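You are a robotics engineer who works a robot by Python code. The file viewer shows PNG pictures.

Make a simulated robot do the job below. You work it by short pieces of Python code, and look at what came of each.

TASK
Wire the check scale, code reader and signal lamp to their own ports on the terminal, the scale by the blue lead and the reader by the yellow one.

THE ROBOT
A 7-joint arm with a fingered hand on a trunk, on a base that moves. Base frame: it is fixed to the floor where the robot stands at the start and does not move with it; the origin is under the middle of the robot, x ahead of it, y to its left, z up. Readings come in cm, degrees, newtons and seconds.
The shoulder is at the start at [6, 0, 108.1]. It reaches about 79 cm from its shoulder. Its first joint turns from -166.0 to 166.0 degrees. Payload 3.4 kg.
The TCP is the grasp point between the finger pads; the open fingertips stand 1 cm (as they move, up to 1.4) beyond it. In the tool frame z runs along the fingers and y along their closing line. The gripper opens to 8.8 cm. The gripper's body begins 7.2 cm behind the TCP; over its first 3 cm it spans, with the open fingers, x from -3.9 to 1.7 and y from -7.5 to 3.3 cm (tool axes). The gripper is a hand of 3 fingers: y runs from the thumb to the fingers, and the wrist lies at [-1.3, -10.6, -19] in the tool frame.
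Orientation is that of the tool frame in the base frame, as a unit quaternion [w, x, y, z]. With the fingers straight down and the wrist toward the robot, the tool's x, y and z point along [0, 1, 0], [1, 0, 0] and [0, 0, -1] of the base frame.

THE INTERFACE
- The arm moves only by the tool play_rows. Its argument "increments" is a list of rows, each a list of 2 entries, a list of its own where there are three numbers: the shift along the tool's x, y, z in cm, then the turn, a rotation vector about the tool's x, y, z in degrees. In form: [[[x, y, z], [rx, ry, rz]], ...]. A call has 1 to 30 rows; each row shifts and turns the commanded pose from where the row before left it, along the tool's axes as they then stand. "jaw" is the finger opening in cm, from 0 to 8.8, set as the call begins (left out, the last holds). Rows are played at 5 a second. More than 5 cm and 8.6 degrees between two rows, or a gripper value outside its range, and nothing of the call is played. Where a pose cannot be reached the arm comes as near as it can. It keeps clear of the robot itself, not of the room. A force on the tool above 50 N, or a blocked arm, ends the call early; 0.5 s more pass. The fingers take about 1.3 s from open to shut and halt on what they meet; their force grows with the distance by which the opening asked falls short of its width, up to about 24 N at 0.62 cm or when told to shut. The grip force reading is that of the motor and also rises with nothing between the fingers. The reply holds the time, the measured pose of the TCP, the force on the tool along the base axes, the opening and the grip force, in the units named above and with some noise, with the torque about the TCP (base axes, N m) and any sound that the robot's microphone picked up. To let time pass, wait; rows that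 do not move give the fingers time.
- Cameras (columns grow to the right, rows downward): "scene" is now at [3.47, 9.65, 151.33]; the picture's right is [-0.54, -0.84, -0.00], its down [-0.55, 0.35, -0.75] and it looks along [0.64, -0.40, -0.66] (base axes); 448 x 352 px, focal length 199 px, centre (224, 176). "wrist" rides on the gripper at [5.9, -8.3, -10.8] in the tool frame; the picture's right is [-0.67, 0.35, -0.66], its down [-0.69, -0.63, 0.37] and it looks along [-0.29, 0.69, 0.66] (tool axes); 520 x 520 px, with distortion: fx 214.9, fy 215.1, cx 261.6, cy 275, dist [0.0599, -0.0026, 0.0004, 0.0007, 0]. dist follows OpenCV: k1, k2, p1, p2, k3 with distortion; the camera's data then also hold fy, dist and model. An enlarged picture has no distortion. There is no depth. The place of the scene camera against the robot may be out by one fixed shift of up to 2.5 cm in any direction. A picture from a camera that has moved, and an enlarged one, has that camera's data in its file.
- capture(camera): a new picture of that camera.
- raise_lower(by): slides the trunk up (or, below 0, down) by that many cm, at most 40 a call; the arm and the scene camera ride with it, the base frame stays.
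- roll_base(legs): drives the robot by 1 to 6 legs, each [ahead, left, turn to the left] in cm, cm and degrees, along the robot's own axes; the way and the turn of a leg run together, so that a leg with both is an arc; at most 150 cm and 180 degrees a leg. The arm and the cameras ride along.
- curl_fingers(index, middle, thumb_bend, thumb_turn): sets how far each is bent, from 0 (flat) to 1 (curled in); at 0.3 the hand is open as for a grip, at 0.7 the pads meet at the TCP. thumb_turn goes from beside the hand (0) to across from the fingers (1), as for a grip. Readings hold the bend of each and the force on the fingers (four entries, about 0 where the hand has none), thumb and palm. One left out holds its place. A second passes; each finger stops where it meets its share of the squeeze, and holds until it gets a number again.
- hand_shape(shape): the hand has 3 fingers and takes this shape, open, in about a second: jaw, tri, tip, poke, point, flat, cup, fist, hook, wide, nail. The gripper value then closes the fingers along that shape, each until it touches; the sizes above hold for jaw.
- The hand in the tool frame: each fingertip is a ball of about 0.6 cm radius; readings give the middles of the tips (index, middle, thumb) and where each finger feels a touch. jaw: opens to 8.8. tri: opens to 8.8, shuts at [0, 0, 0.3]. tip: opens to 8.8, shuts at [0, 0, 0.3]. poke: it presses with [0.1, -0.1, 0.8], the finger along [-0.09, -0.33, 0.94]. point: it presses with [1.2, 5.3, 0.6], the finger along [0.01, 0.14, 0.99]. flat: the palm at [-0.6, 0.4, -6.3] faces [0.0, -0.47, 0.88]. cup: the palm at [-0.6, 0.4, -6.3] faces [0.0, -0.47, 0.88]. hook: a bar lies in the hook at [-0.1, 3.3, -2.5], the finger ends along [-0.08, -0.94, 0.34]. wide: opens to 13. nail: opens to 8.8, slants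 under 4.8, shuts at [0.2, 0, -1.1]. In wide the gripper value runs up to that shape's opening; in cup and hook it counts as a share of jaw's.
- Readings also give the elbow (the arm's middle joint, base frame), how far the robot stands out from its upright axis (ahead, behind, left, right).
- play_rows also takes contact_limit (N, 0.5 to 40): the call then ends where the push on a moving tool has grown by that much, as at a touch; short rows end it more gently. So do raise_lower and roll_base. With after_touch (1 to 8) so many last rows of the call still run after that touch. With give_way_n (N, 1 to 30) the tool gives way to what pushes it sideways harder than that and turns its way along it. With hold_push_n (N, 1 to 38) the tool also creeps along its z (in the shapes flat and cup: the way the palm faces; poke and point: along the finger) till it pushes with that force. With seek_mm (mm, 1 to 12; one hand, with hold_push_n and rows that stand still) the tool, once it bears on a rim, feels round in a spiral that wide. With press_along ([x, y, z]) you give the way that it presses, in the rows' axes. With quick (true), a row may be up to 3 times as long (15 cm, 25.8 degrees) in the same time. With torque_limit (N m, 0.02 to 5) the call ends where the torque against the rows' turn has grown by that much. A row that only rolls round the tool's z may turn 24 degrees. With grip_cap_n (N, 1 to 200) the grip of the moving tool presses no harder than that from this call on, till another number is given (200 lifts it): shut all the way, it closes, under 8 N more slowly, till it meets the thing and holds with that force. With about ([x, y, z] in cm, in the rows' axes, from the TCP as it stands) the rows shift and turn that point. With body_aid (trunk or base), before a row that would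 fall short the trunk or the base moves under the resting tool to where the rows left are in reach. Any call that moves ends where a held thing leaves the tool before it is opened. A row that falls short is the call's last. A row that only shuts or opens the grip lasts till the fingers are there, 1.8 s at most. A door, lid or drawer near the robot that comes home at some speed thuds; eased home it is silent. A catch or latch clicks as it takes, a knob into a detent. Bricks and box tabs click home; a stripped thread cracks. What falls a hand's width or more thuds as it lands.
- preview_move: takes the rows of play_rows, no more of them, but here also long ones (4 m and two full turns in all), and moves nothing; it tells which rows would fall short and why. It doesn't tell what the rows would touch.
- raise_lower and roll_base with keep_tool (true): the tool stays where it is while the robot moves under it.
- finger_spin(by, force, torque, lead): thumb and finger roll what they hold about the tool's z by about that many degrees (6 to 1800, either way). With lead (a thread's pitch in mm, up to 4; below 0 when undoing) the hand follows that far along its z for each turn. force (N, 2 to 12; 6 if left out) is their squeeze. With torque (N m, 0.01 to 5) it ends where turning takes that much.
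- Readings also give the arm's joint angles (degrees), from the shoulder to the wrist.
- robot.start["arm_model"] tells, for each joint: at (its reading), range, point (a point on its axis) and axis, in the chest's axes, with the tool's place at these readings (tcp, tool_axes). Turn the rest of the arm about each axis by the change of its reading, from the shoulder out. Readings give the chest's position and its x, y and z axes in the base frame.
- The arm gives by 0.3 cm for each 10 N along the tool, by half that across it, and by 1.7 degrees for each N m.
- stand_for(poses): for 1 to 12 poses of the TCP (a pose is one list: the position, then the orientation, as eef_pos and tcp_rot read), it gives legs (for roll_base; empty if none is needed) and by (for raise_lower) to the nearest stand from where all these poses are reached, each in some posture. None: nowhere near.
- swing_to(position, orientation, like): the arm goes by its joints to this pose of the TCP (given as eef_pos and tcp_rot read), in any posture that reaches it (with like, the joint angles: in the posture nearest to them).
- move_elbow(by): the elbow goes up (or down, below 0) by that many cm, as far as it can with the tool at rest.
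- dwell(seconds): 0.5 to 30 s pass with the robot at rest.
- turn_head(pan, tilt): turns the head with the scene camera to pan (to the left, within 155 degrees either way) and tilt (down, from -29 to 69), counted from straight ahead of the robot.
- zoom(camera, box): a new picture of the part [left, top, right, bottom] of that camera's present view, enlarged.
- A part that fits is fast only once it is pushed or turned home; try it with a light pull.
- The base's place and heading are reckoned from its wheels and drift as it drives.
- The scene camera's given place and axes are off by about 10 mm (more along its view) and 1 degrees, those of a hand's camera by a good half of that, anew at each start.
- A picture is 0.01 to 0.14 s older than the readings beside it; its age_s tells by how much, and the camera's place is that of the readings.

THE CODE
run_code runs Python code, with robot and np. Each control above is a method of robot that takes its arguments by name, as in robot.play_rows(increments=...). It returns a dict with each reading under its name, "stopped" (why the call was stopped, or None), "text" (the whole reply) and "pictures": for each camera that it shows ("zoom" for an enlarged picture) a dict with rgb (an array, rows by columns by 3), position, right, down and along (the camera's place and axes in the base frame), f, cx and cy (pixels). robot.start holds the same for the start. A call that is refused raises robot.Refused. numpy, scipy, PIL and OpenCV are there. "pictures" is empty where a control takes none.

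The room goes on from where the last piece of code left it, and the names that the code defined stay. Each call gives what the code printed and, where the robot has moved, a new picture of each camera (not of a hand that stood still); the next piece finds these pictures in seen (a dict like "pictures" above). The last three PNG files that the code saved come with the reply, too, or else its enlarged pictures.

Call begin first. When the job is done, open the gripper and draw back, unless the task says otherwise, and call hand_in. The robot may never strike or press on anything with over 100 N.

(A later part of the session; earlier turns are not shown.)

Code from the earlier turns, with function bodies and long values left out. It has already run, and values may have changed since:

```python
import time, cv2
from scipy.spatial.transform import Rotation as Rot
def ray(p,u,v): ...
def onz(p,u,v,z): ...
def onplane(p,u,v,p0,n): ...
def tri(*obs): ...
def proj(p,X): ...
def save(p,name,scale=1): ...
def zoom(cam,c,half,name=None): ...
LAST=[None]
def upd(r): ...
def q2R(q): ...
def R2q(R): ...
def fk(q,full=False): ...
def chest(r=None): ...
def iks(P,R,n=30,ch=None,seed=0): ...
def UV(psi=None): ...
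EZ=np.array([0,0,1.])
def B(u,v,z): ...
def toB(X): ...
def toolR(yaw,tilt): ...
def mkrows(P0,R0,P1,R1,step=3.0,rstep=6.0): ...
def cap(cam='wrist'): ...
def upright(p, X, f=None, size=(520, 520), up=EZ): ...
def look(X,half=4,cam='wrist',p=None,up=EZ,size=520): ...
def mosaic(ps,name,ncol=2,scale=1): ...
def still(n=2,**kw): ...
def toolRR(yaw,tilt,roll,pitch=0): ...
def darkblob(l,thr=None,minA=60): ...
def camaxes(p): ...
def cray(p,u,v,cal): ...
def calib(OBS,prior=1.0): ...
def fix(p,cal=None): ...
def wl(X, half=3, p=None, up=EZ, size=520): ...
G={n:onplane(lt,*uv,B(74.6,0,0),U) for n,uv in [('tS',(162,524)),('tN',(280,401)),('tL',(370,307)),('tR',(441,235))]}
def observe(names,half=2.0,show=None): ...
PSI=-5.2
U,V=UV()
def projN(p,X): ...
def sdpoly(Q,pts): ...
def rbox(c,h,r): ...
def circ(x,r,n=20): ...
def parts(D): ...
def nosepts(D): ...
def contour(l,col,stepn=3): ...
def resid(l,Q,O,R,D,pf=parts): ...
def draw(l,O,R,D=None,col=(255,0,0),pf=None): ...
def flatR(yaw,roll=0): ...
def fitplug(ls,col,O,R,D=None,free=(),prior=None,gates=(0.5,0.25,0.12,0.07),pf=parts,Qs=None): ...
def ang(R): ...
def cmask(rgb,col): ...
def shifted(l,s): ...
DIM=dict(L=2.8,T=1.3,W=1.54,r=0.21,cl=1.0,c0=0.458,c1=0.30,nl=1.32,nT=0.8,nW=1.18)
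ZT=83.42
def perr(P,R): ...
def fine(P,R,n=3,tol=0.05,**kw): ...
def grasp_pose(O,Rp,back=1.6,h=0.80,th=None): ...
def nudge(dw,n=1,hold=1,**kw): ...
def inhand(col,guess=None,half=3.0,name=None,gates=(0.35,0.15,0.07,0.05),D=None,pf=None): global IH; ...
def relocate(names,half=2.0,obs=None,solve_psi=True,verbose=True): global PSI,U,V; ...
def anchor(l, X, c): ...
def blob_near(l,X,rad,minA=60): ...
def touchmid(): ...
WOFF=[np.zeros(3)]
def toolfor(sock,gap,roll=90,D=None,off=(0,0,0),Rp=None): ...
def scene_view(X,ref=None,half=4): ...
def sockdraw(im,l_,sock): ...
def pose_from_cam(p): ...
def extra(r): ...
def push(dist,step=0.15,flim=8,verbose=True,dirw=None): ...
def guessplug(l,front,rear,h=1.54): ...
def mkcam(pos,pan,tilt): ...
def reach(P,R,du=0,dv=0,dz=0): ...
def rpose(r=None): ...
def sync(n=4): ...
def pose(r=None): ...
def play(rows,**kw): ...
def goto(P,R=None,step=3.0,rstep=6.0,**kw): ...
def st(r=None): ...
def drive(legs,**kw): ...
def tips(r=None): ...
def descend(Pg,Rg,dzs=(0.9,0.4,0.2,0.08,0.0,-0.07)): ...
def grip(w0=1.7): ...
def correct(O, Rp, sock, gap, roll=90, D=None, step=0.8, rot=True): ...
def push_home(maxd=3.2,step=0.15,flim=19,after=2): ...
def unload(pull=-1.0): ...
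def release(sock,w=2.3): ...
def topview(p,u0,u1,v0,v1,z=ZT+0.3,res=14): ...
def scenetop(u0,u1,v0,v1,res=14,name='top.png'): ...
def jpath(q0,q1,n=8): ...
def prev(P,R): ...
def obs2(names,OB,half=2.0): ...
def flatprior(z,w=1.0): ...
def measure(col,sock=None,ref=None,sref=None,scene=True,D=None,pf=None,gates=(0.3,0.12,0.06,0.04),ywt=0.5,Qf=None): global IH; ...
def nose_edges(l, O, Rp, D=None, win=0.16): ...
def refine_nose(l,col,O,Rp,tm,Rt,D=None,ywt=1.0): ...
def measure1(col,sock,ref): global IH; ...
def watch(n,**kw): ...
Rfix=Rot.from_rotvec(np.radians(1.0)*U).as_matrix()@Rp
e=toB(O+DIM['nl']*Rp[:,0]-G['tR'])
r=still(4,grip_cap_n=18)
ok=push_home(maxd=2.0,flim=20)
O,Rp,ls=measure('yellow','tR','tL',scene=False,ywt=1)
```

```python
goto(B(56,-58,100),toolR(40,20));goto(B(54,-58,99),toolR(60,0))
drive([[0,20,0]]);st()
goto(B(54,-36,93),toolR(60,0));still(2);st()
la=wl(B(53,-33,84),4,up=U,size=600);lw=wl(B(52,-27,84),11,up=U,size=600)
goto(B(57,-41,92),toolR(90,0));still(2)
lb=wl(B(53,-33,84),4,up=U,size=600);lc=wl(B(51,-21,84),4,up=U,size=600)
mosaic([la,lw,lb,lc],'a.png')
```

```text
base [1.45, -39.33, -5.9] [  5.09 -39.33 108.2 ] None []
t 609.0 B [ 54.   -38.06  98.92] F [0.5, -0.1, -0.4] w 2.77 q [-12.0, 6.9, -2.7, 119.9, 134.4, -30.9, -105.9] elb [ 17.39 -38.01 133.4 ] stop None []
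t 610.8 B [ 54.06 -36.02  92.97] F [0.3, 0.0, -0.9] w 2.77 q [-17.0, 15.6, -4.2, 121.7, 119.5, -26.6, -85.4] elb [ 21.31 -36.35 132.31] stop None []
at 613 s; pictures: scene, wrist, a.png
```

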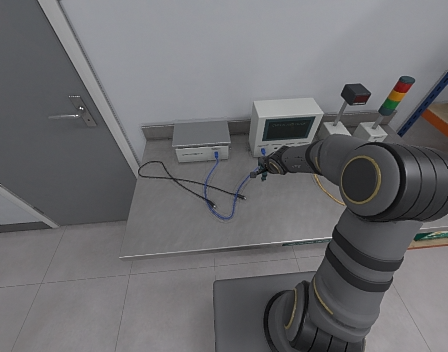

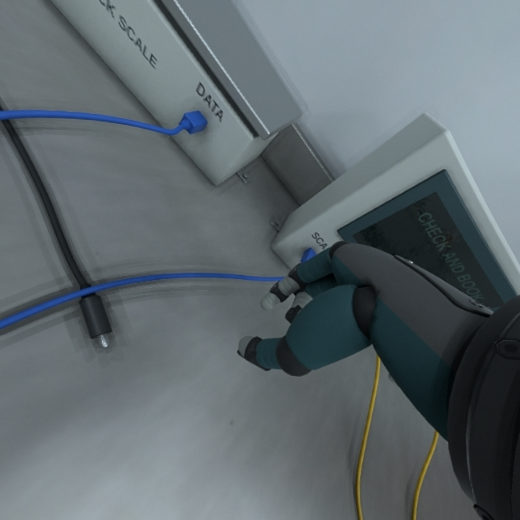

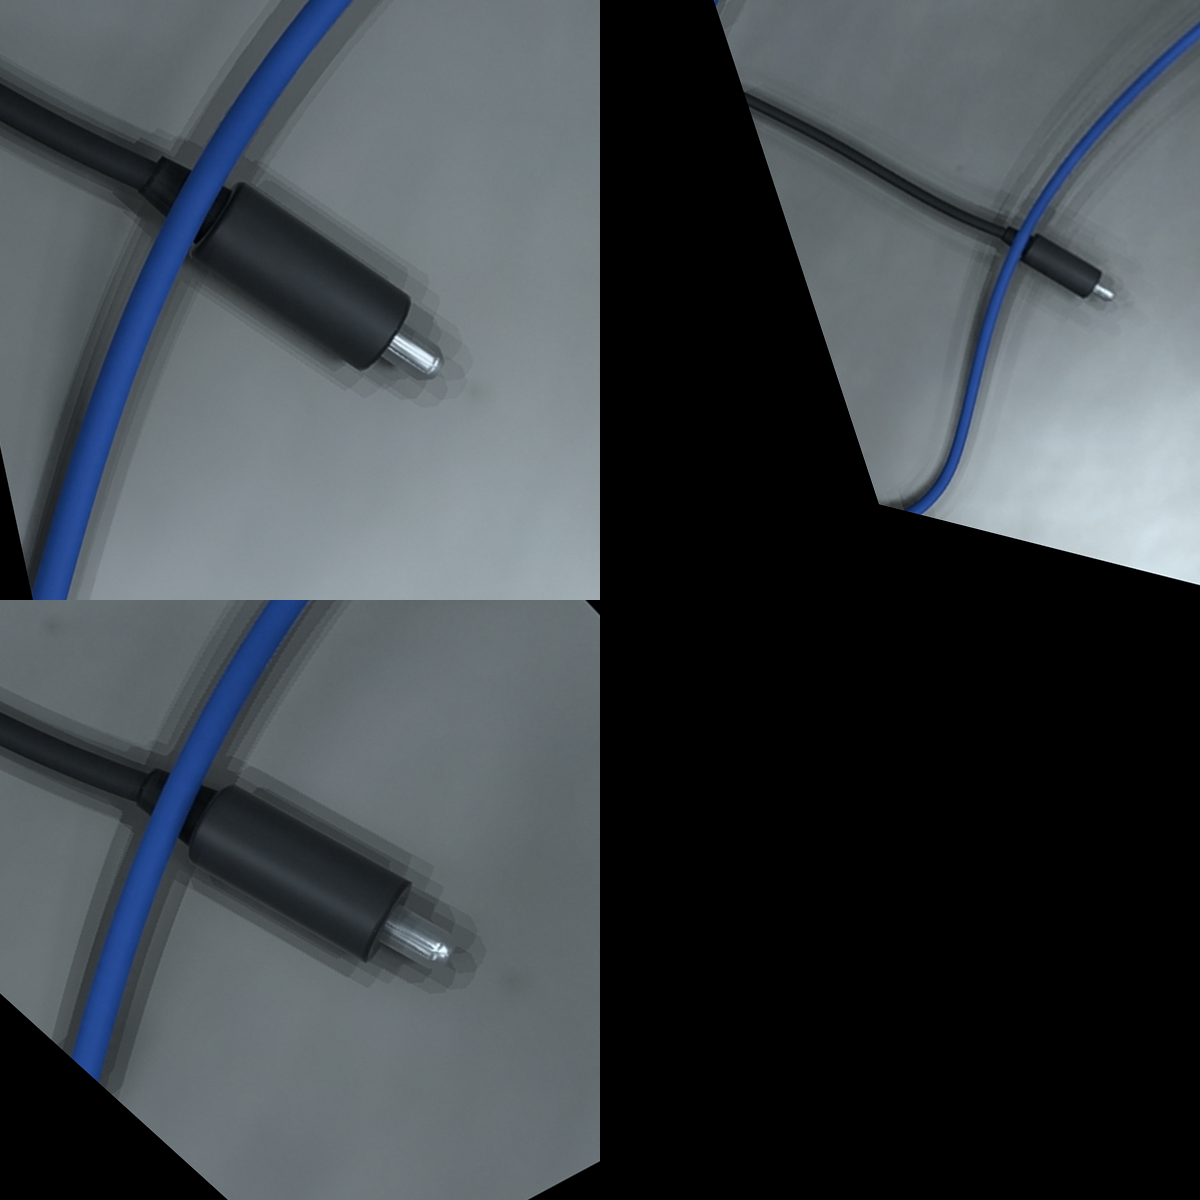

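```python
_cm=cmask
def cmask(rgb,col):
    if col!='black': return _cm(rgb,col)
    a=cv2.GaussianBlur(rgb.astype(np.float32),(0,0),1.0);g=a.mean(2);sat=(a.max(2)-a.min(2))/(a.max(2)+8)
    bg=np.median(g[g>20]);return (g<0.5*bg)&(sat<0.33)&(rgb.max(2)>4)
DB=dict(L=2.7,R=0.62,r=0.08,cl=1.0,c0=0.45,c1=0.3,nl=0.95,nR=0.275)
def bparts(D):
    body=np.vstack([circ(0,D['R']-D['r'],28),circ(-D['r'],D['R'],28),circ(-D['L']+D['r'],D['R'],28),circ(-D['L'],D['R']-D['r'],28)])
    return body,np.vstack([circ(-D['L'],D['c0']),circ(-D['L']-D['cl'],D['c1'])])
def bnose(D): return np.vstack([circ(0,D['nR']),circ(D['nl']-0.16,D['nR']),circ(D['nl'],D['nR']-0.13)])
def bdraw(l,O,R,D=None): return draw(l,O,R,D or DB,pf=lambda D:list(bparts(D))+[bnose(D)])
Of,e=tri((la,388,335),(lb,389,322));Or,e2=tri((la,213,213),(lb,208,220));print(toB(Of),toB(Or),e,e2,np.linalg.norm(Of-Or))
print('nose tip',toB(tri((la,440,370),(lb,447,355))[0]))
d=toB(Of-Or);yw=np.degrees(np.arctan2(d[1],d[0]))
out=[]
for l in (la,lb):
    O,Rp,D,inf=fitplug([l],'black',Of,flatR(yw),D=DB,free=('L','R'),pf=bparts,prior=lambda O,R:3*np.array([O[2]-ZT-0.63,3*R[2,0]]),gates=(0.3,0.12,0.06))
    print(toB(O),ang(Rp),D['L'],D['R'],inf);out.append(bdraw(l,O,Rp,D))
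mosaic(out,'a.png')
```

```text
[ 52.59 -34.18  84.23] [ 54.09 -31.76  84.1 ] [0.04, 0.04] [0.01, 0.01] 2.848986405999013
nose tip [ 52.14 -34.92  84.25]
[ 52.57 -34.17  84.05] [-121.01    0.      0.58] 2.848900983058718 0.6430618337487657 [(168, 0.023)]
[ 52.66 -34.19  84.05] [-120.73   -0.01   41.  ] 3.0193984265872778 0.6040528852631513 [(173, 0.022)]
at 613 s; pictures: a.png
```

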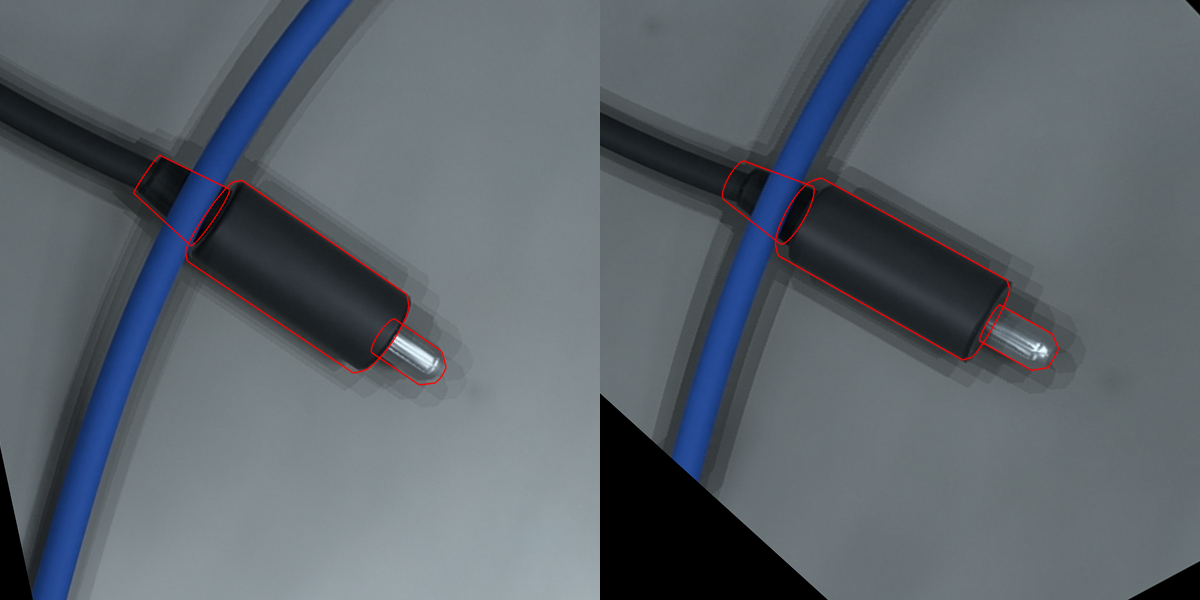

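```python
DB.update(L=2.82,R=0.62)
Ob=B(52.6,-34.18,84.05);Rb=flatR(-121)
C=Ob-1.2*Rb[:,0];Rg=toolR(59,0);C[2]=ZT+0.80;Pg=C-Rg@np.array([0,0,0.27])
goto(Pg+4*EZ,Rg,jaw=2.5);goto(Pg+1.4*EZ,Rg,step=1);still(2);st()
l2=wl(C,3.2,up=Rb[:,0],size=600)
bprior=lambda O,R:np.array([O[2]-ZT-0.62,3*R[2,0]])
Ob2,Rb2,_,inf=fitplug([l2],'black',Ob,Rb,D=DB,pf=bparts,prior=bprior,gates=(0.2,0.1,0.05));print(toB(Ob2),ang(Rb2),inf)
a=bdraw(l2,Ob2,Rb2)
r=descend(Pg,Rg,dzs=(0.8,0.4,0.2,0.1,0.03,-0.04,-0.1))
r=still(4,jaw=1.8);r=still(8,jaw=0,grip_cap_n=8);print(r['fingertips'],r['finger forces'],r.get('touch'))
nudge(0.5*EZ,2);watch(4)
b=wl(C+0.5*EZ,3.2,up=Rb[:,0],size=600)
mosaic([a,b],'a.png')
```

```text
t 616.5 B [ 53.14 -33.21  85.84] F [-0.5, -1.0, 1.5] w 2.55 q [-49.9, 32.6, -34.2, 121.5, 123.2, -13.9, -71.8] elb [ 23.33 -28.   128.39] stop None []
[ 52.58 -34.22  84.04] [-122.37    0.24    3.74] [(197, 0.019)]
0.8 [-0.11, -0.05, -0.78] [0.0, 0.0, 0.0, 0.0, 0.0, 0.0] [84.96 89.17 85.2 ]
0.4 [0.2, 0.1, -0.33] [0.1, 0.0, 0.0, 0.1, 0.0, 0.0] [84.43 88.64 84.67]
0.2 [-0.14, 0.38, -0.03] [0.0, 0.0, 0.0, 0.0, 0.0, 0.0] [84.19 88.4  84.43]
0.1 [0.02, -0.57, -0.14] [0.0, 0.0, 0.1, 0.1, 0.1, 0.0] [84.19 88.4  84.43]
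0.03 [-0.47, 0.19, 1.13] [1.1, 0.1, 0.0, 0.0, 0.6, 0.0] [84.2  88.41 84.44]
[[0.03, 0.91, 0.31], [-0.72, -0.21, -4.92], [0.02, -1.04, 0.06]] [5.6, 0.1, 0.0, 0.1, 5.8, 0.1] [[0.08, 0.6, 0.32], None, [0.0, -0.56, 0.22]]
626.3 [0.03, 0.91, 0.31] [0.02, -1.04, 0.06] 5.3 1.37
626.8 [0.03, 0.91, 0.31] [0.02, -1.04, 0.06] 5.4 1.37
627.3 [0.03, 0.91, 0.31] [0.02, -1.04, 0.06] 5.3 1.37
627.8 [0.03, 0.91, 0.31] [0.02, -1.04, 0.06] 5.4 1.37
at 628 s; pictures: scene, wrist, a.png
```

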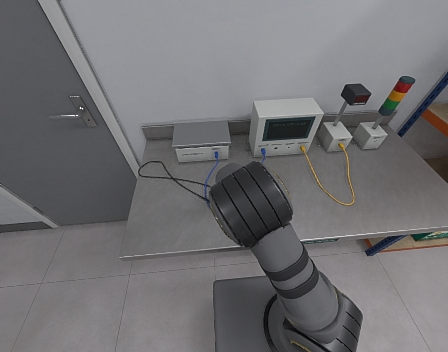

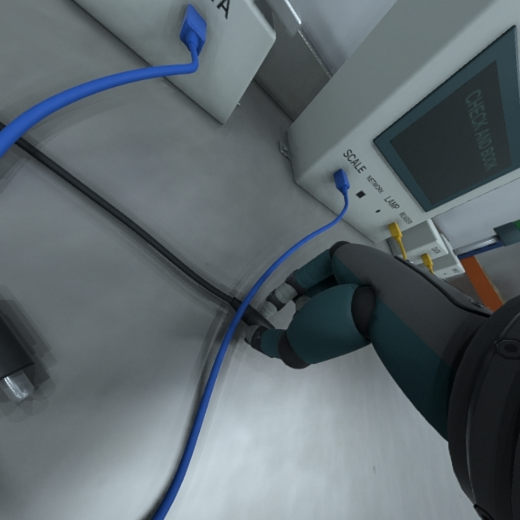

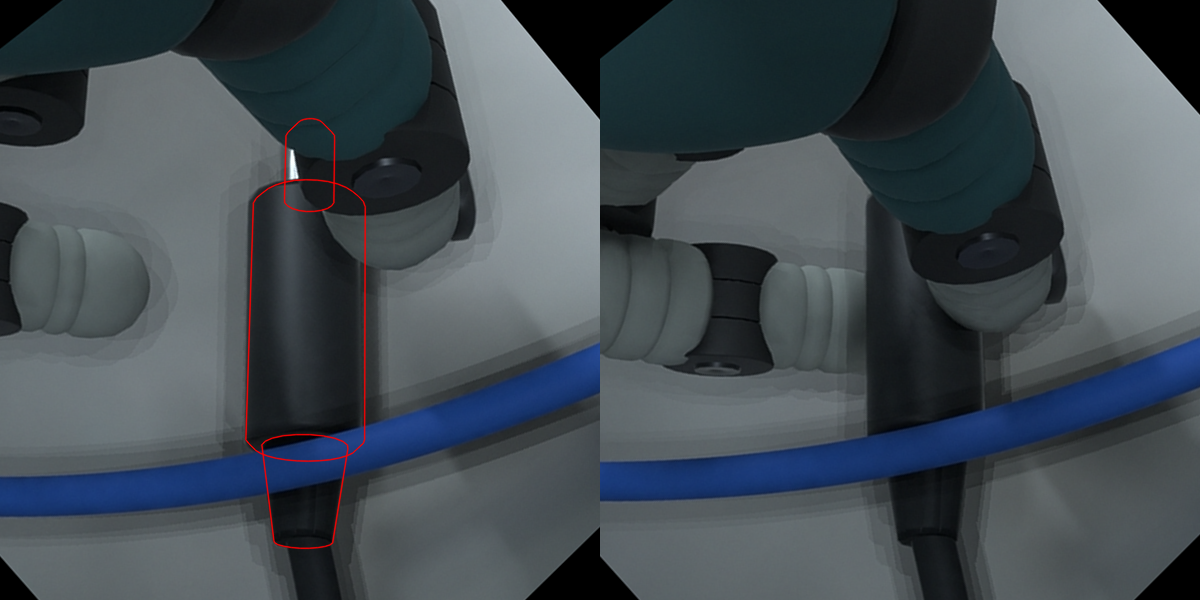

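```python
zc=pose()[0][2]
way=[(50.3,-39.5,72,0.0),(49.3,-47,100,0.5),(52,-53,140,0.5),(57,-55.5,170,0.5),(62,-56,180,0.3)]
rows=[];P,R=pose()
for u,v_,yw,dz in way:
    rows+=mkrows(P,R,B(u,v_,zc+dz),toolR(yw,0),5,8);P,R=B(u,v_,zc+dz),toolR(yw,0)
print(robot.preview_move(increments=rows)['text'])
for u,v_,yw,dz in way[:2]:
    r=goto(B(u,v_,zc+dz),toolR(yw,0),step=0.7,rstep=3);r=still(2);print(r['mean force'],r['finger forces'],r['fingertips']);st()
```

```text
would fall short: row 18 (row 18: the arm is stretched; short by 1.2 cm and 2.0 degrees; no clear posture reaches the last pose from here; it does with the base 10.0 cm ahead and 0.0 to the left; it does with the tool turned by [-3.0, -30.0, 0.0] degrees about the base axes; with body_aid the robot looks for a place from which the rows are in reach)
fingertips at the last pose, as now bent (base frame): [[56.3, -60.8, 85.0], [57.0, -61.9, 90.3], [56.2, -62.8, 85.2]]
[0.14, 0.19, -0.13] [5.2, 0.1, 0.0, 0.1, 5.2, 0.1] [[0.03, 0.91, 0.31], [-0.72, -0.21, -4.92], [0.02, -1.04, 0.06]]
t 630.8 B [ 50.27 -39.56  85.01] F [1.2, 0.3, -0.6] w 1.37 q [-67.3, 49.0, -65.6, 133.7, 122.1, 23.1, -76.3] elb [ 22.4  -21.68 124.09] stop None []
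[-0.16, 0.29, -0.07] [5.3, 0.0, 0.1, 0.0, 5.1, 0.1] [[0.03, 0.91, 0.31], [-0.72, -0.21, -4.92], [0.02, -1.04, 0.06]]
t 634.0 B [ 49.24 -47.05  85.58] F [-0.3, 0.0, 0.5] w 1.36 q [-45.0, 56.7, -70.2, 131.3, 117.9, 60.4, -109.7] elb [ 29.6  -25.9  121.85] stop None []
at 634 s; pictures: scene, wrist
```

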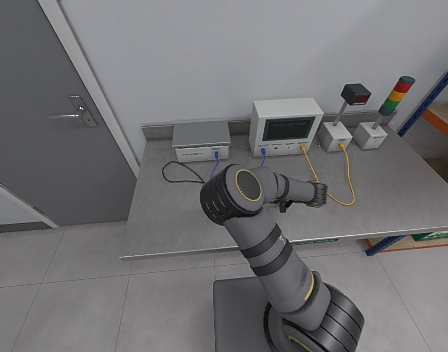

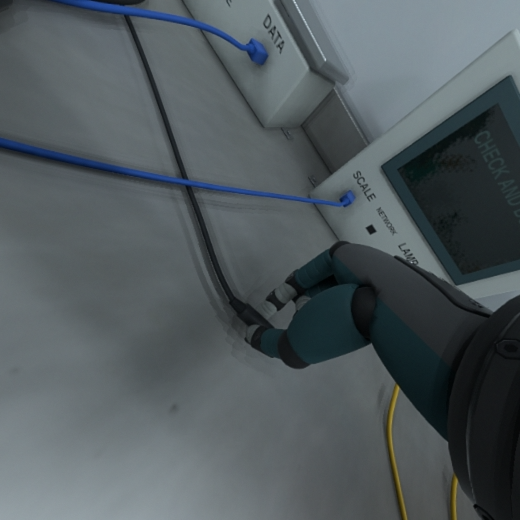

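```python
goto(B(51,-52,zc+1.0),toolR(125,0),step=0.7,rstep=3)
drive([[1,-18,0]],keep_tool=True);st()
prev(B(60,-55,zc+0.5),toolR(170,0))
goto(B(55,-54.5,zc+0.8),toolR(155,0),step=0.7,rstep=3);st()
goto(B(60,-55,zc+0.5),toolR(172,0),step=0.7,rstep=3);r=still(2);st();print(r['finger forces'],r['fingertips'])
r=nudge(-1.0*EZ,5,contact_limit=2);print(r['finger forces'],tips())
r=still(6,jaw=3.0);print(extra(r));nudge(5*EZ,4);still(2)
l=wl(B(60,-55,84),5,up=U,size=600);save(l,'a.png')
```

```text
base [0.38, -57.82, -5.7] [  6.01 -57.22 108.37] None []
t 641.9 B [ 51.03 -52.26  86.06] F [0.8, -0.4, 0.5] w 1.21 q [-60.3, 54.1, -68.6, 128.7, 113.5, 61.6, -114.3] elb [ 25.68 -40.1  122.75] stop None []
['every row is in reach']
t 644.6 B [ 55.01 -54.39  85.76] F [0.2, 0.0, -0.4] w 1.21 q [-40.4, 62.7, -64.2, 105.1, 99.5, 81.1, -129.0] elb [ 32.54 -44.23 119.22] stop None []
t 647.3 B [ 60.06 -54.93  85.55] F [0.3, -0.2, 0.4] w 1.21 q [-27.2, 70.4, -60.0, 78.8, 92.9, 89.0, -129.6] elb [ 35.92 -48.72 115.68] stop None []
[5.5, 0.0, 0.1, 0.0, 5.4, 0.0] [[0.12, 0.87, 0.33], [-0.72, -0.21, -4.92], [0.04, -1.12, 0.17]]
[5.5, 0.0, 0.1, 0.0, 5.8, 0.0] [[ 59.96 -54.13  84.14]
 [ 60.65 -55.3   89.39]
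 [ 59.76 -56.11  84.3 ]]
[]
at 653 s; pictures: scene, wrist, a.png
```

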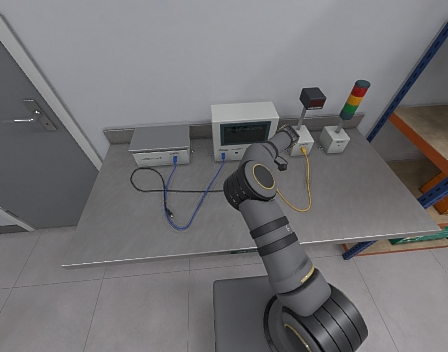

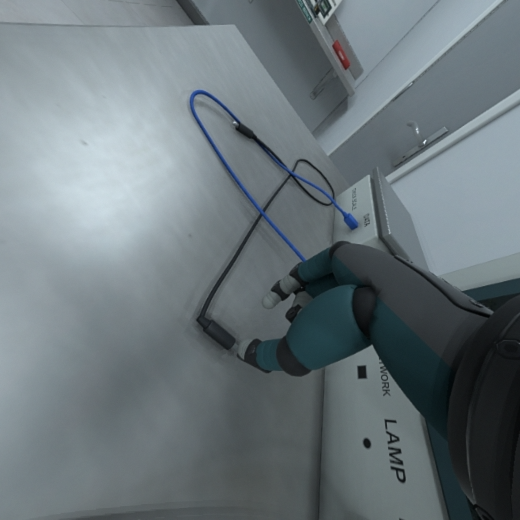

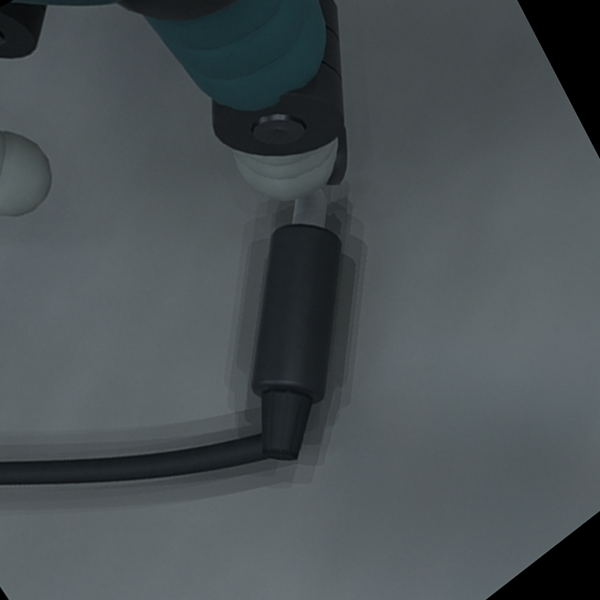

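```python
O0=onz(l,307,232,ZT+0.62)
goto(B(57,-54,97),toolR(150,0));goto(B(58,-54,97),toolR(80,10));goto(B(58,-55,96),toolR(20,35));st()
goto(B(56,-58,91),toolR(-8,44),jaw=2.6);still(2);st()
obs,ls=relocate(['tL','tN'])
for n in G: G[n][2]=88.47
l=wl(O0-1.3*U,3.5,up=U,size=600)
Ob,Rb,_,inf=fitplug([l],'black',O0,flatR(-8),D=DB,pf=bparts,prior=bprior,gates=(0.4,0.2,0.1,0.05));print(toB(Ob),ang(Rb),inf)
Pg,Rg=grasp_pose(Ob,Rb,back=1.6,h=0.82,th=44)
goto(Pg+4*EZ,Rg);goto(Pg+1.4*EZ,Rg,step=1);still(2);st()
l2=wl(Ob-1.2*Rb[:,0],3.2,up=Rb[:,0],size=600)
Ob2,Rb2,_,inf=fitplug([l2],'black',Ob,Rb,D=DB,pf=bparts,prior=bprior,gates=(0.2,0.1,0.05));print(toB(Ob2),ang(Rb2),inf,LAST[0]['fingertips'])
mosaic([bdraw(l,Ob,Rb),bdraw(l2,Ob2,Rb2)],'a.png')
```

```text
t 660.3 B [ 57.95 -54.83  95.99] F [-0.2, -0.2, 0.2] w 3.04 q [-86.7, 69.2, -87.2, 126.2, 83.2, 27.0, 38.5] elb [ 16.8  -33.35 117.29] stop None []
t 662.4 B [ 55.9  -57.87  90.98] F [0.2, -0.6, -0.5] w 2.67 q [-90.2, 95.4, -83.6, 122.2, 68.0, 38.7, 96.0] elb [ 15.44 -31.59 105.44] stop None []
reloc [-0.15 -0.09 -0.    0.  ] res [0.] PSI -5.48 {'tL': array([ 74.69, -57.8 ,  88.47]), 'tN': array([ 74.7 , -51.79,  88.45])}
[ 61.17 -54.93  84.05] [ -6.94   0.07 -23.02] [(158, 0.017)]
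t 665.1 B [ 59.34 -54.47  85.96] F [0.5, 0.0, -0.7] w 2.67 q [-86.1, 101.6, -80.4, 109.3, 66.5, 40.4, 106.1] elb [ 17.31 -32.51 102.43] stop None []
[ 61.26 -55.19  84.04] [ -6.99   0.13 -14.18] [(181, 0.017)] [[-0.06, 1.92, 0.42], [-0.76, -0.38, -3.96], [-0.01, -2.03, 0.25]]
at 665 s; pictures: scene, wrist, a.png
```

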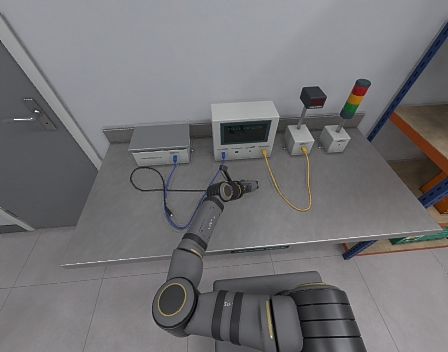

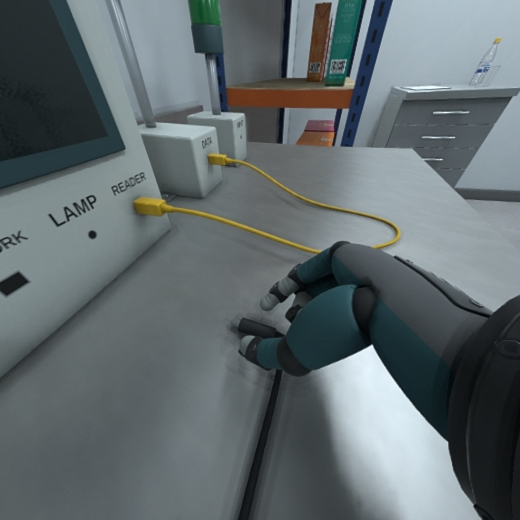

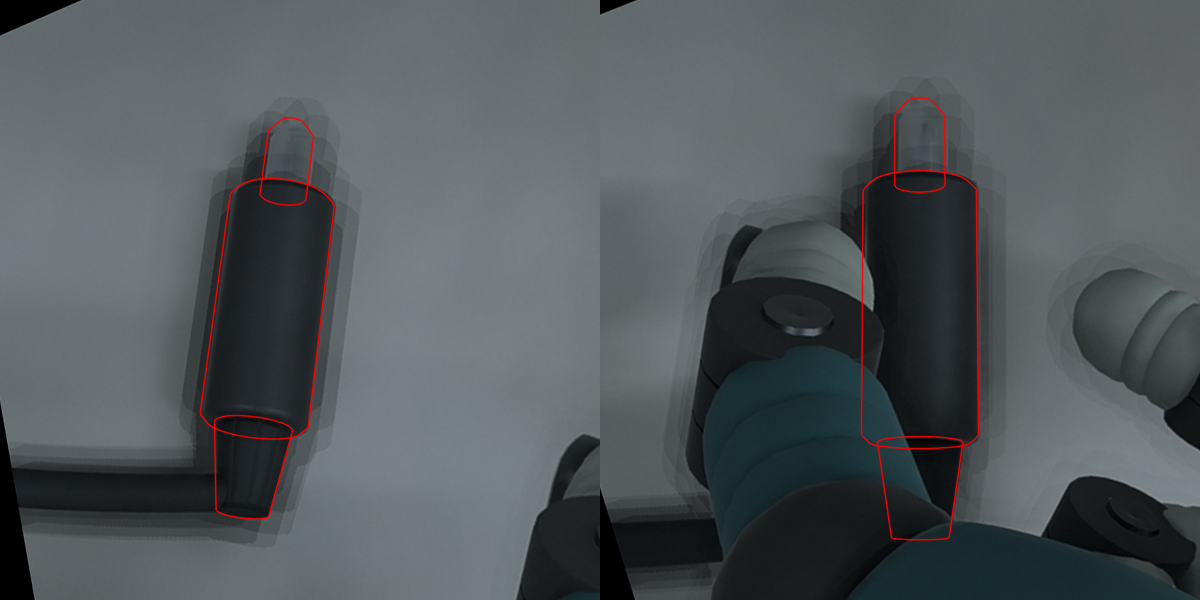

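```python
Om=0.35*Ob+0.65*Ob2
Pg,Rg=grasp_pose(Om,Rb2,back=1.6,h=0.80,th=44)
descend(Pg,Rg);P,R=pose();IH=(R.T@(Om-P),R.T@flatR(ang(Rb2)[0]))
r=still(4,jaw=1.8);r=still(8,jaw=0,grip_cap_n=9);print(r['fingertips'],r['finger forces'],r.get('touch'))
nudge(0.6*EZ,2);watch(8)
def measureb(sock=None,ref=None,sref=None,scene=True,gates=(0.25,0.1,0.05),ywt=0.7):
    global IH
    p=cap();P,R=pose_from_cam(p);R=pose()[1];e=WOFF[0];O=P+R@IH[0];Rp=R@IH[1]
    l=wl(O-0.3*Rp[:,0],3.0,up=Rp[:,0],size=600,p=p)
    if ref is not None:
        k=wl(G[ref],1.5,p=p);c=darkblob(k)
        if c is not None and np.hypot(*(c-260))<70: _,e=anchor(k,G[ref],c);WOFF[0]=e;print(' wrist anchor',toB(e))
    l['position']=l['position']+e;P=P+e;O=O+e;tm=P+R@touchmid()
    ls=[l]
    if scene: ls.append(scene_view(O,sref,half=3.5))
    def prior(O_,R_):
        w=tm-(O_+R_[:,0]*(R_[:,0]@(tm-O_)));return np.array([ywt*0.6*(R[:,1]@w)])
    O,Rp,_,inf=fitplug(ls,'black',O,Rp,D=DB,prior=prior,gates=gates,pf=bparts)
    d=Rp[:,0];lf=np.cross(EZ,d);lf/=np.linalg.norm(lf);Rp=np.column_stack([d,lf,np.cross(d,lf)])
    ims=[bdraw(l_,O,Rp) for l_ in ls];IH=(R.T@(O-P),R.T@Rp)
    if sock:
        for im,l_ in zip(ims,ls): sockdraw(im,l_,sock)
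        print(' tip-socket',toB(O+DB['nl']*Rp[:,0]-G[sock]),end=' ')
    print('ang',ang(Rp)[:2],inf,'IH',IH[0],'theta',round(np.degrees(np.arctan2(IH[1][2,0],IH[1][0,0])),1),'side',round(np.degrees(np.arcsin(IH[1][1,0])),1),'grip pt',Rp.T@(tm-O))
    mosaic(ims,'m.png');return O,Rp,ls
WOFF[0]=np.zeros(3);O,Rp,ls=measureb(scene=False)
```

```text
0.9 [0.06, 0.3, -0.18] [0.0, 0.1, 0.0, 0.0, 0.1, 0.1] [84.9  87.58 85.07]
0.4 [-0.13, 0.25, -0.16] [0.0, 0.0, 0.0, 0.0, 0.0, 0.1] [84.49 87.17 84.65]
0.2 [-0.33, -0.23, 0.4] [0.0, 0.0, 0.1, 0.0, 0.0, 0.0] [84.28 86.96 84.45]
0.08 [0.39, 0.2, -0.19] [0.0, 0.0, 0.1, 0.0, 0.1, 0.1] [84.13 86.81 84.3 ]
0.0 [-0.13, 0.38, 2.72] [0.9, 0.0, 0.0, 0.0, 2.7, 0.0] [84.14 86.82 84.38]
[[0.12, 0.73, 0.3], [-0.77, -0.24, -4.96], [0.03, -1.01, 0.22]] [7.9, 0.1, 0.1, 0.0, 7.8, 0.0] [[-0.08, 0.53, 0.26], None, [-0.06, -0.71, 0.27]]
674.6 [0.12, 0.73, 0.3] [0.07, -0.94, 0.14] 6.9 0.9
675.1 [0.12, 0.73, 0.3] [0.07, -0.94, 0.14] 6.8 0.9
675.6 [0.12, 0.73, 0.3] [0.07, -0.94, 0.14] 6.9 0.9
676.1 [0.12, 0.73, 0.3] [0.07, -0.94, 0.14] 6.9 0.9
676.6 [0.12, 0.73, 0.3] [0.07, -0.94, 0.14] 7.0 0.9
677.1 [0.12, 0.73, 0.3] [0.07, -0.94, 0.14] 6.9 0.9
677.6 [0.12, 0.73, 0.3] [0.07, -0.94, 0.14] 6.9 0.9
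678.1 [0.12, 0.73, 0.3] [0.07, -0.94, 0.14] 6.9 0.9
ang [-2.62  3.7 ] [(150, 0.02)] IH [ 1.04 -0.11  1.76] theta 40.3 side -4.4 grip pt [-1.67  0.05  0.43]
at 678 s; pictures: scene, wrist, m.png
```

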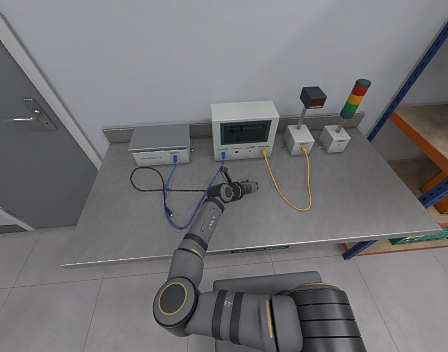

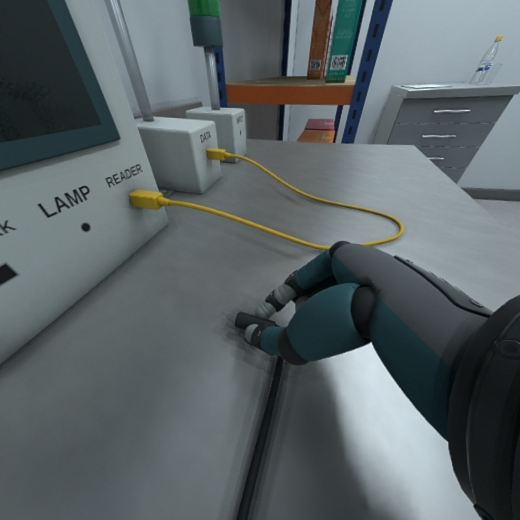

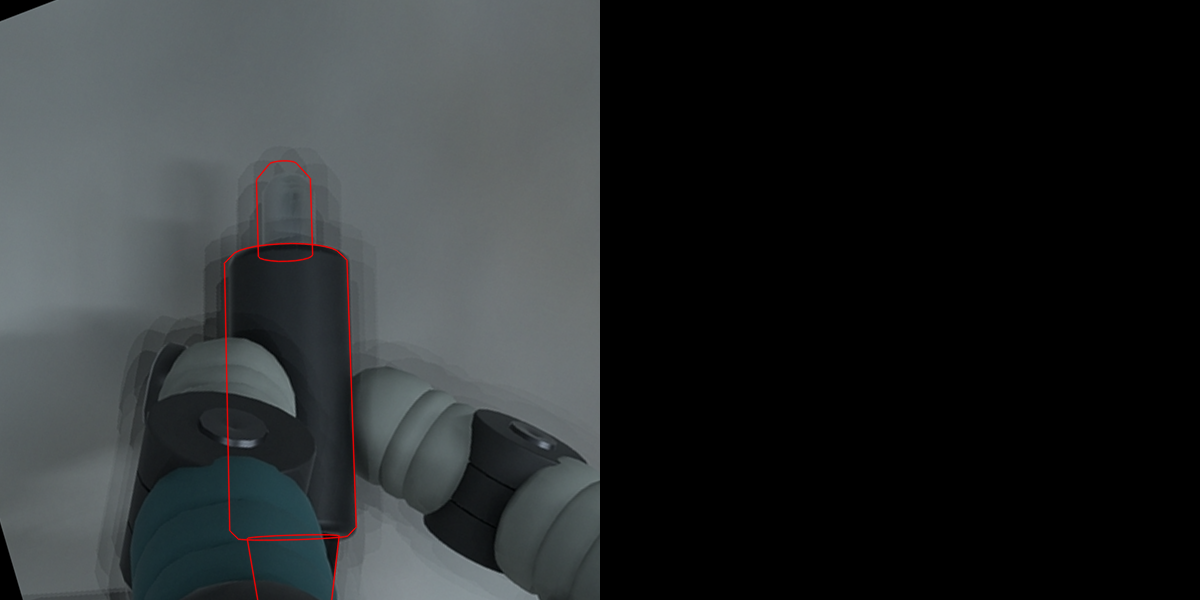

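```python
nudge(3.5*EZ,4)
goto(B(68.5,-57.8,88.9),toolR(-2,44),step=0.8,rstep=3);r=still(2);st();print(r['fingertips'],r['finger forces'])
O,Rp,ls=measureb('tL','tL',scene=False)
s=scene_view(G['tL']-2.5*U,half=6);save(sockdraw(bdraw(s,O,Rp),s,'tL'),'a.png')
```

```text
STOPPED stopped in row 9: the held thing left the tool; the commanded pose is now the measured one
  off by 4.13 cm 2.2 deg ['stopped in row 9: the held thing left the tool; the commanded pose is now the measured one']
t 684.0 B [ 64.61 -56.42  88.71] F [-0.2, -0.6, 1.1] w 0.0 q [-74.5, 96.9, -84.1, 101.2, 65.4, 38.0, 98.8] elb [ 22.52 -33.47 104.52] stop None []
[[0.35, -0.21, 0.19], [-0.68, -0.23, -4.93], [-0.39, 0.19, 0.0]] [0.0, 0.0, 0.0, 0.1, 0.0, 0.0]
 wrist anchor [-0.01  0.13 -0.12]
 tip-socket [-7.35  1.09  0.75] ang [-11.3   14.32] [(76, 0.025)] IH [1.64 0.23 1.16] theta 29.2 side 6.9 grip pt [-1.98 -0.    0.12]
at 684 s; pictures: scene, wrist, m.png, a.png
```

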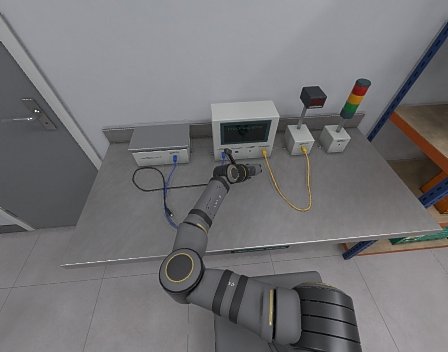

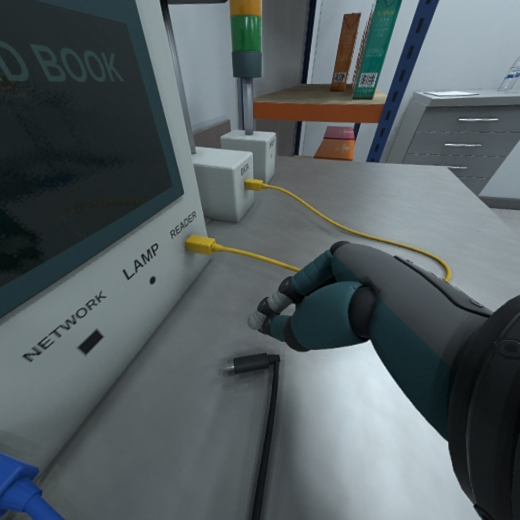

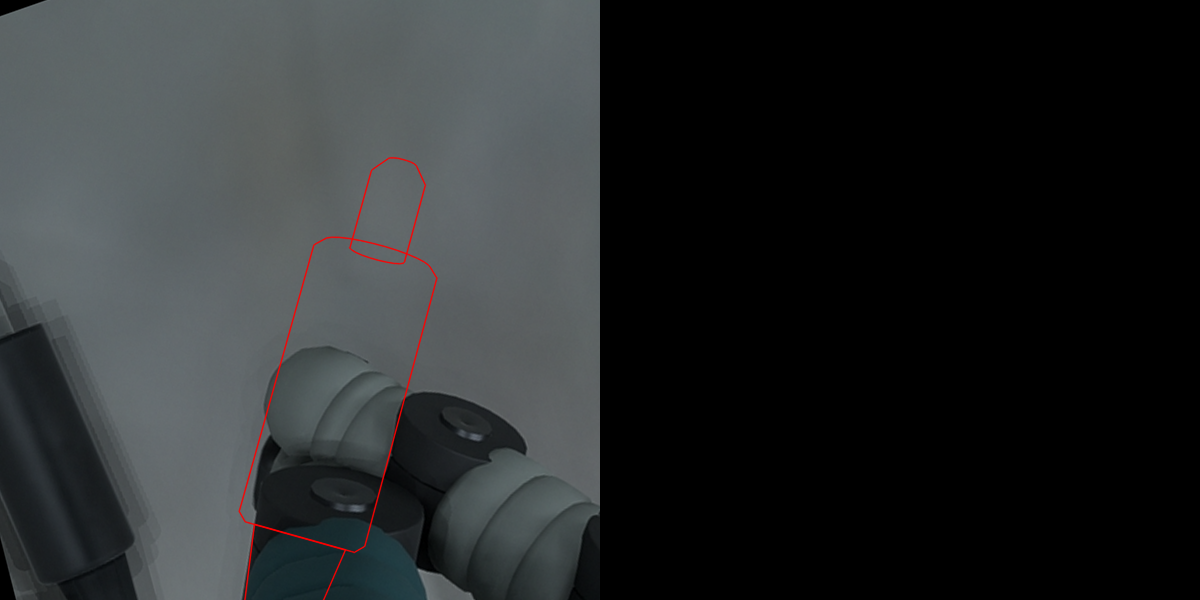

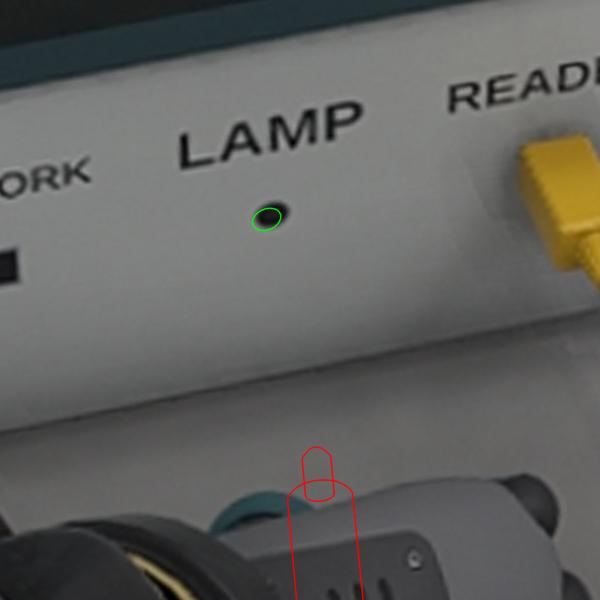

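```python
pw=fix(seen['wrist']);O0=onz(pw,236,366,ZT+0.62);Or=onz(pw,268,360,ZT+0.62);d=toB(O0-Or);yw=np.degrees(np.arctan2(d[1],d[0]));print(toB(O0),yw)
still(4,jaw=3.0)
goto(B(60,-59,93),toolR(10,38))
upd(robot.hand_shape(shape='nail'));r=still(8,jaw=2.4);print(r['fingertips'],r['width'])
l=wl(O0-1.3*UV(PSI+yw)[0],3.5,up=U,size=600)
Ob,Rb,_,inf=fitplug([l],'black',O0,flatR(yw),D=DB,pf=bparts,prior=bprior,gates=(0.4,0.2,0.1,0.05));print(toB(Ob),ang(Rb),inf)
P,R=pose();w=wl(P+R@np.array([0.2,0,-1.1]),3.5,up=-R[:,2],size=600)
mosaic([bdraw(l,Ob,Rb),w],'a.png')
```

```text
[ 66.26 -54.84  84.04] 27.026019269228076
[[0.24, 1.78, -1.03], [-0.63, -0.29, -3.94], [0.18, -1.87, -1.01]] 2.33
[ 66.36 -54.62  84.04] [26.71  0.07 -2.16] [(147, 0.012)]
at 691 s; pictures: scene, wrist, a.png
```

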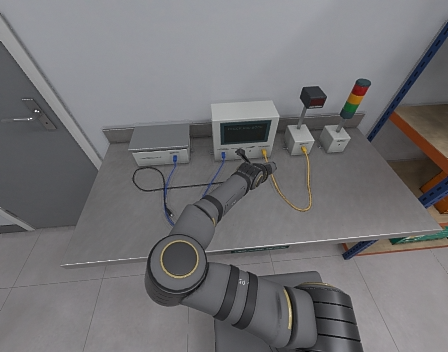

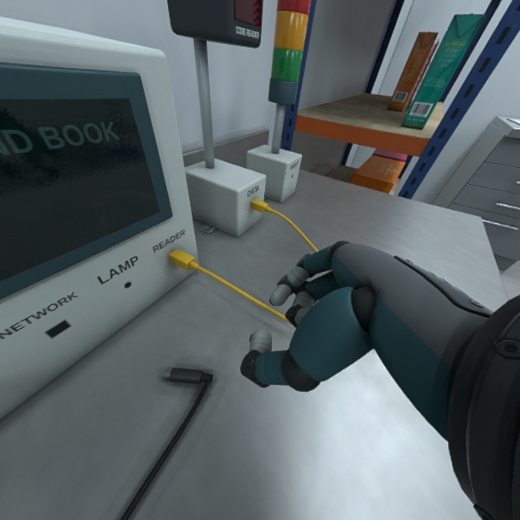

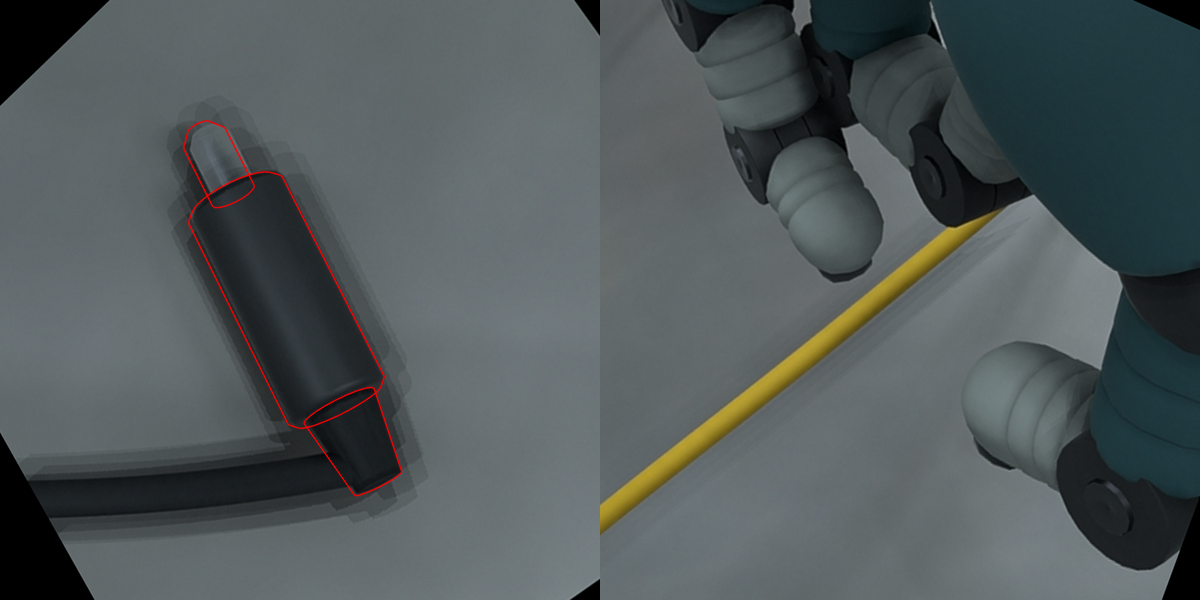

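```python
NT=np.array([0.2,0,-1.05])
def gp_nail(O,Rp,back,h,th):
    Rg=toolR(ang(Rp)[0],th);C=O-back*Rp[:,0];C[2]=ZT+h;return C-Rg@NT,Rg
Pg,Rg=gp_nail(Ob,Rb,1.5,0.62,36)
goto(Pg+4*EZ,Rg);goto(Pg+1.5*EZ,Rg,step=1);still(2);st()
l2=wl(Ob-1.2*Rb[:,0],3.2,up=Rb[:,0],size=600)
Ob2,Rb2,_,inf=fitplug([l2],'black',Ob,Rb,D=DB,pf=bparts,prior=bprior,gates=(0.2,0.1,0.05));print(toB(Ob2),ang(Rb2),inf)
for dz in (1.0,0.7,0.5,0.35,0.2,0.1,0.0):
    r=play(mkrows(*pose(),Pg+dz*EZ,Rg,0.6)+[[[0,0,0],[0,0,0]]]*2)
    print(dz,r.get('mean force'),r['finger forces'],tips()[:,2]-ZT,r.get('touch'))
    if max(r['finger forces'])>2.5 or r['stopped'] or r['mean force'][2]>3: break
b=wl(Ob-1.2*Rb[:,0],3.2,up=Rb[:,0],size=600)
mosaic([bdraw(l2,Ob2,Rb2),b],'a.png')
```

```text
t 694.2 B [ 65.32 -55.12  84.56] F [1.2, 0.2, 0.5] w 2.33 q [-65.1, 78.0, -67.5, 108.4, 120.6, 20.0, 6.5] elb [ 26.02 -35.47 112.04] stop None []
[ 66.23 -54.6   84.03] [27.09  0.11  9.99] [(175, 0.016)]
1.0 [0.02, 0.52, -0.13] [0.0, 0.1, 0.0, 0.0, 0.0, 0.0] [1.56 3.41 1.52] None
0.7 [0.44, -0.13, -0.17] [0.0, 0.0, 0.1, 0.0, 0.1, 0.0] [1.44 3.29 1.4 ] None
0.5 [0.23, -0.43, -0.12] [0.0, 0.0, 0.0, 0.0, 0.1, 0.0] [1.09 2.94 1.05] None
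0.35 [-0.34, -0.02, 0.42] [0.1, 0.5, 0.0, 0.1, 0.1, 0.2] [1.05 2.9  1.01] [None, [-1.14, 0.35, -2.05], None]
0.2 [-1.05, -0.38, 1.74] [0.1, 2.4, 0.0, 0.0, 0.0, 0.1] [0.86 2.74 0.82] [None, [-1.0, 0.27, -2.0], None]
0.1 [-1.18, -0.43, 3.08] [0.0, 3.5, 0.0, 0.0, 0.0, 0.0] [0.85 2.73 0.81] [None, [-0.97, 0.35, -2.1], None]
at 699 s; pictures: scene, wrist, a.png
```

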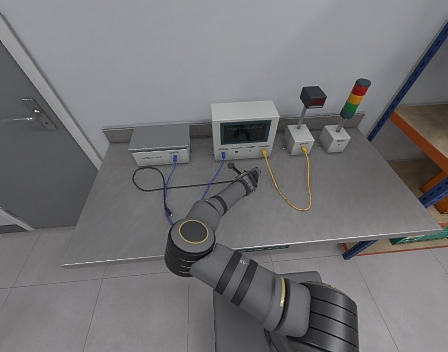

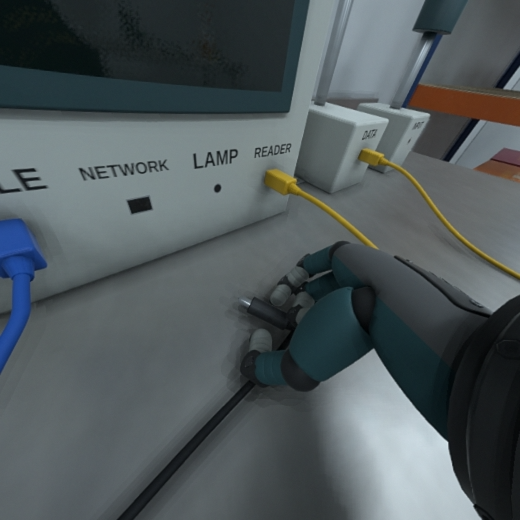

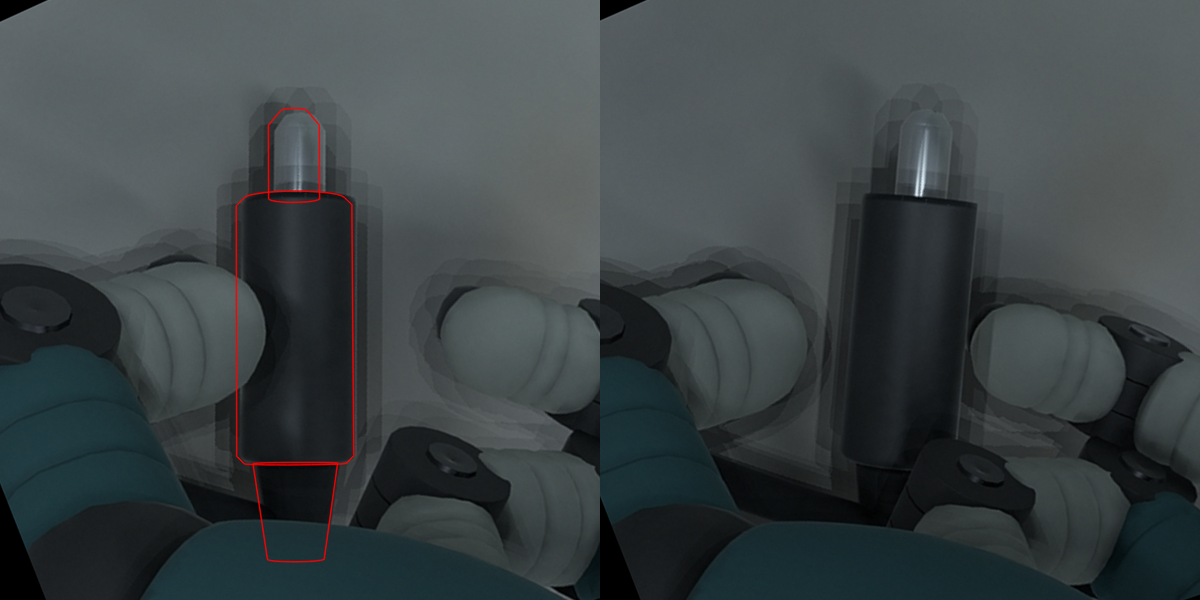

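```python
nudge(0.15*EZ)
r=still(12,jaw=0,grip_cap_n=1.5);print(r['fingertips'],r['finger forces'],r.get('touch'),r['mean force'],tips()[:,2]-ZT)
for i in range(6):
    r=nudge(-0.1*EZ,hold=2);print(r['fingertips'],r['finger forces'],r.get('touch'),r['mean force'],tips()[:,2]-ZT)
    if r['mean force'][2]>4.5: break
b=wl(Ob-1.2*Rb[:,0],3.2,up=Rb[:,0],size=600);save(b,'a.png')
```

```text
[[0.35, 0.73, -1.0], [-0.72, -0.43, -4.1], [0.19, -1.31, -1.15]] [2.0, 0.0, 0.1, 0.0, 2.0, 0.0] [[0.2, 0.37, -1.05], None, [0.3, -0.94, -1.06]] [-0.04, -0.14, 0.4] [0.92 2.8  0.95]
[[0.35, 0.73, -1.0], [-0.72, -0.43, -4.1], [0.19, -1.31, -1.15]] [2.1, 0.1, 0.1, 0.0, 2.0, 0.1] [[0.17, 0.38, -1.05], None, [0.29, -0.92, -1.08]] [0.48, -0.01, -0.18] [0.89 2.77 0.92]
[[0.35, 0.73, -1.0], [-0.72, -0.43, -4.1], [0.19, -1.31, -1.15]] [1.8, 0.7, 0.0, 0.0, 1.9, 0.1] [[0.19, 0.36, -1.01], [-0.93, 0.31, -2.19], [0.27, -0.96, -1.01]] [-0.51, 0.48, 1.91] [0.88 2.76 0.91]
[[0.35, 0.73, -1.0], [-0.72, -0.43, -4.1], [0.19, -1.31, -1.15]] [2.0, 0.8, 0.1, 0.0, 1.9, 0.0] [[0.21, 0.36, -1.02], [-0.95, 0.35, -2.19], [0.31, -0.85, -1.0]] [0.27, 0.4, 2.97] [0.84 2.73 0.88]
[[0.35, 0.73, -1.0], [-0.72, -0.43, -4.1], [0.31, -1.37, -1.13]] [3.7, 1.0, 0.0, 0.0, 2.7, 0.0] [[0.09, 0.64, -0.91], [-0.92, 0.19, -2.2], [0.25, -0.88, -0.87]] [0.6, -0.45, 4.85] [0.76 2.65 0.85]
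at 706 s; pictures: scene, wrist, a.png
```

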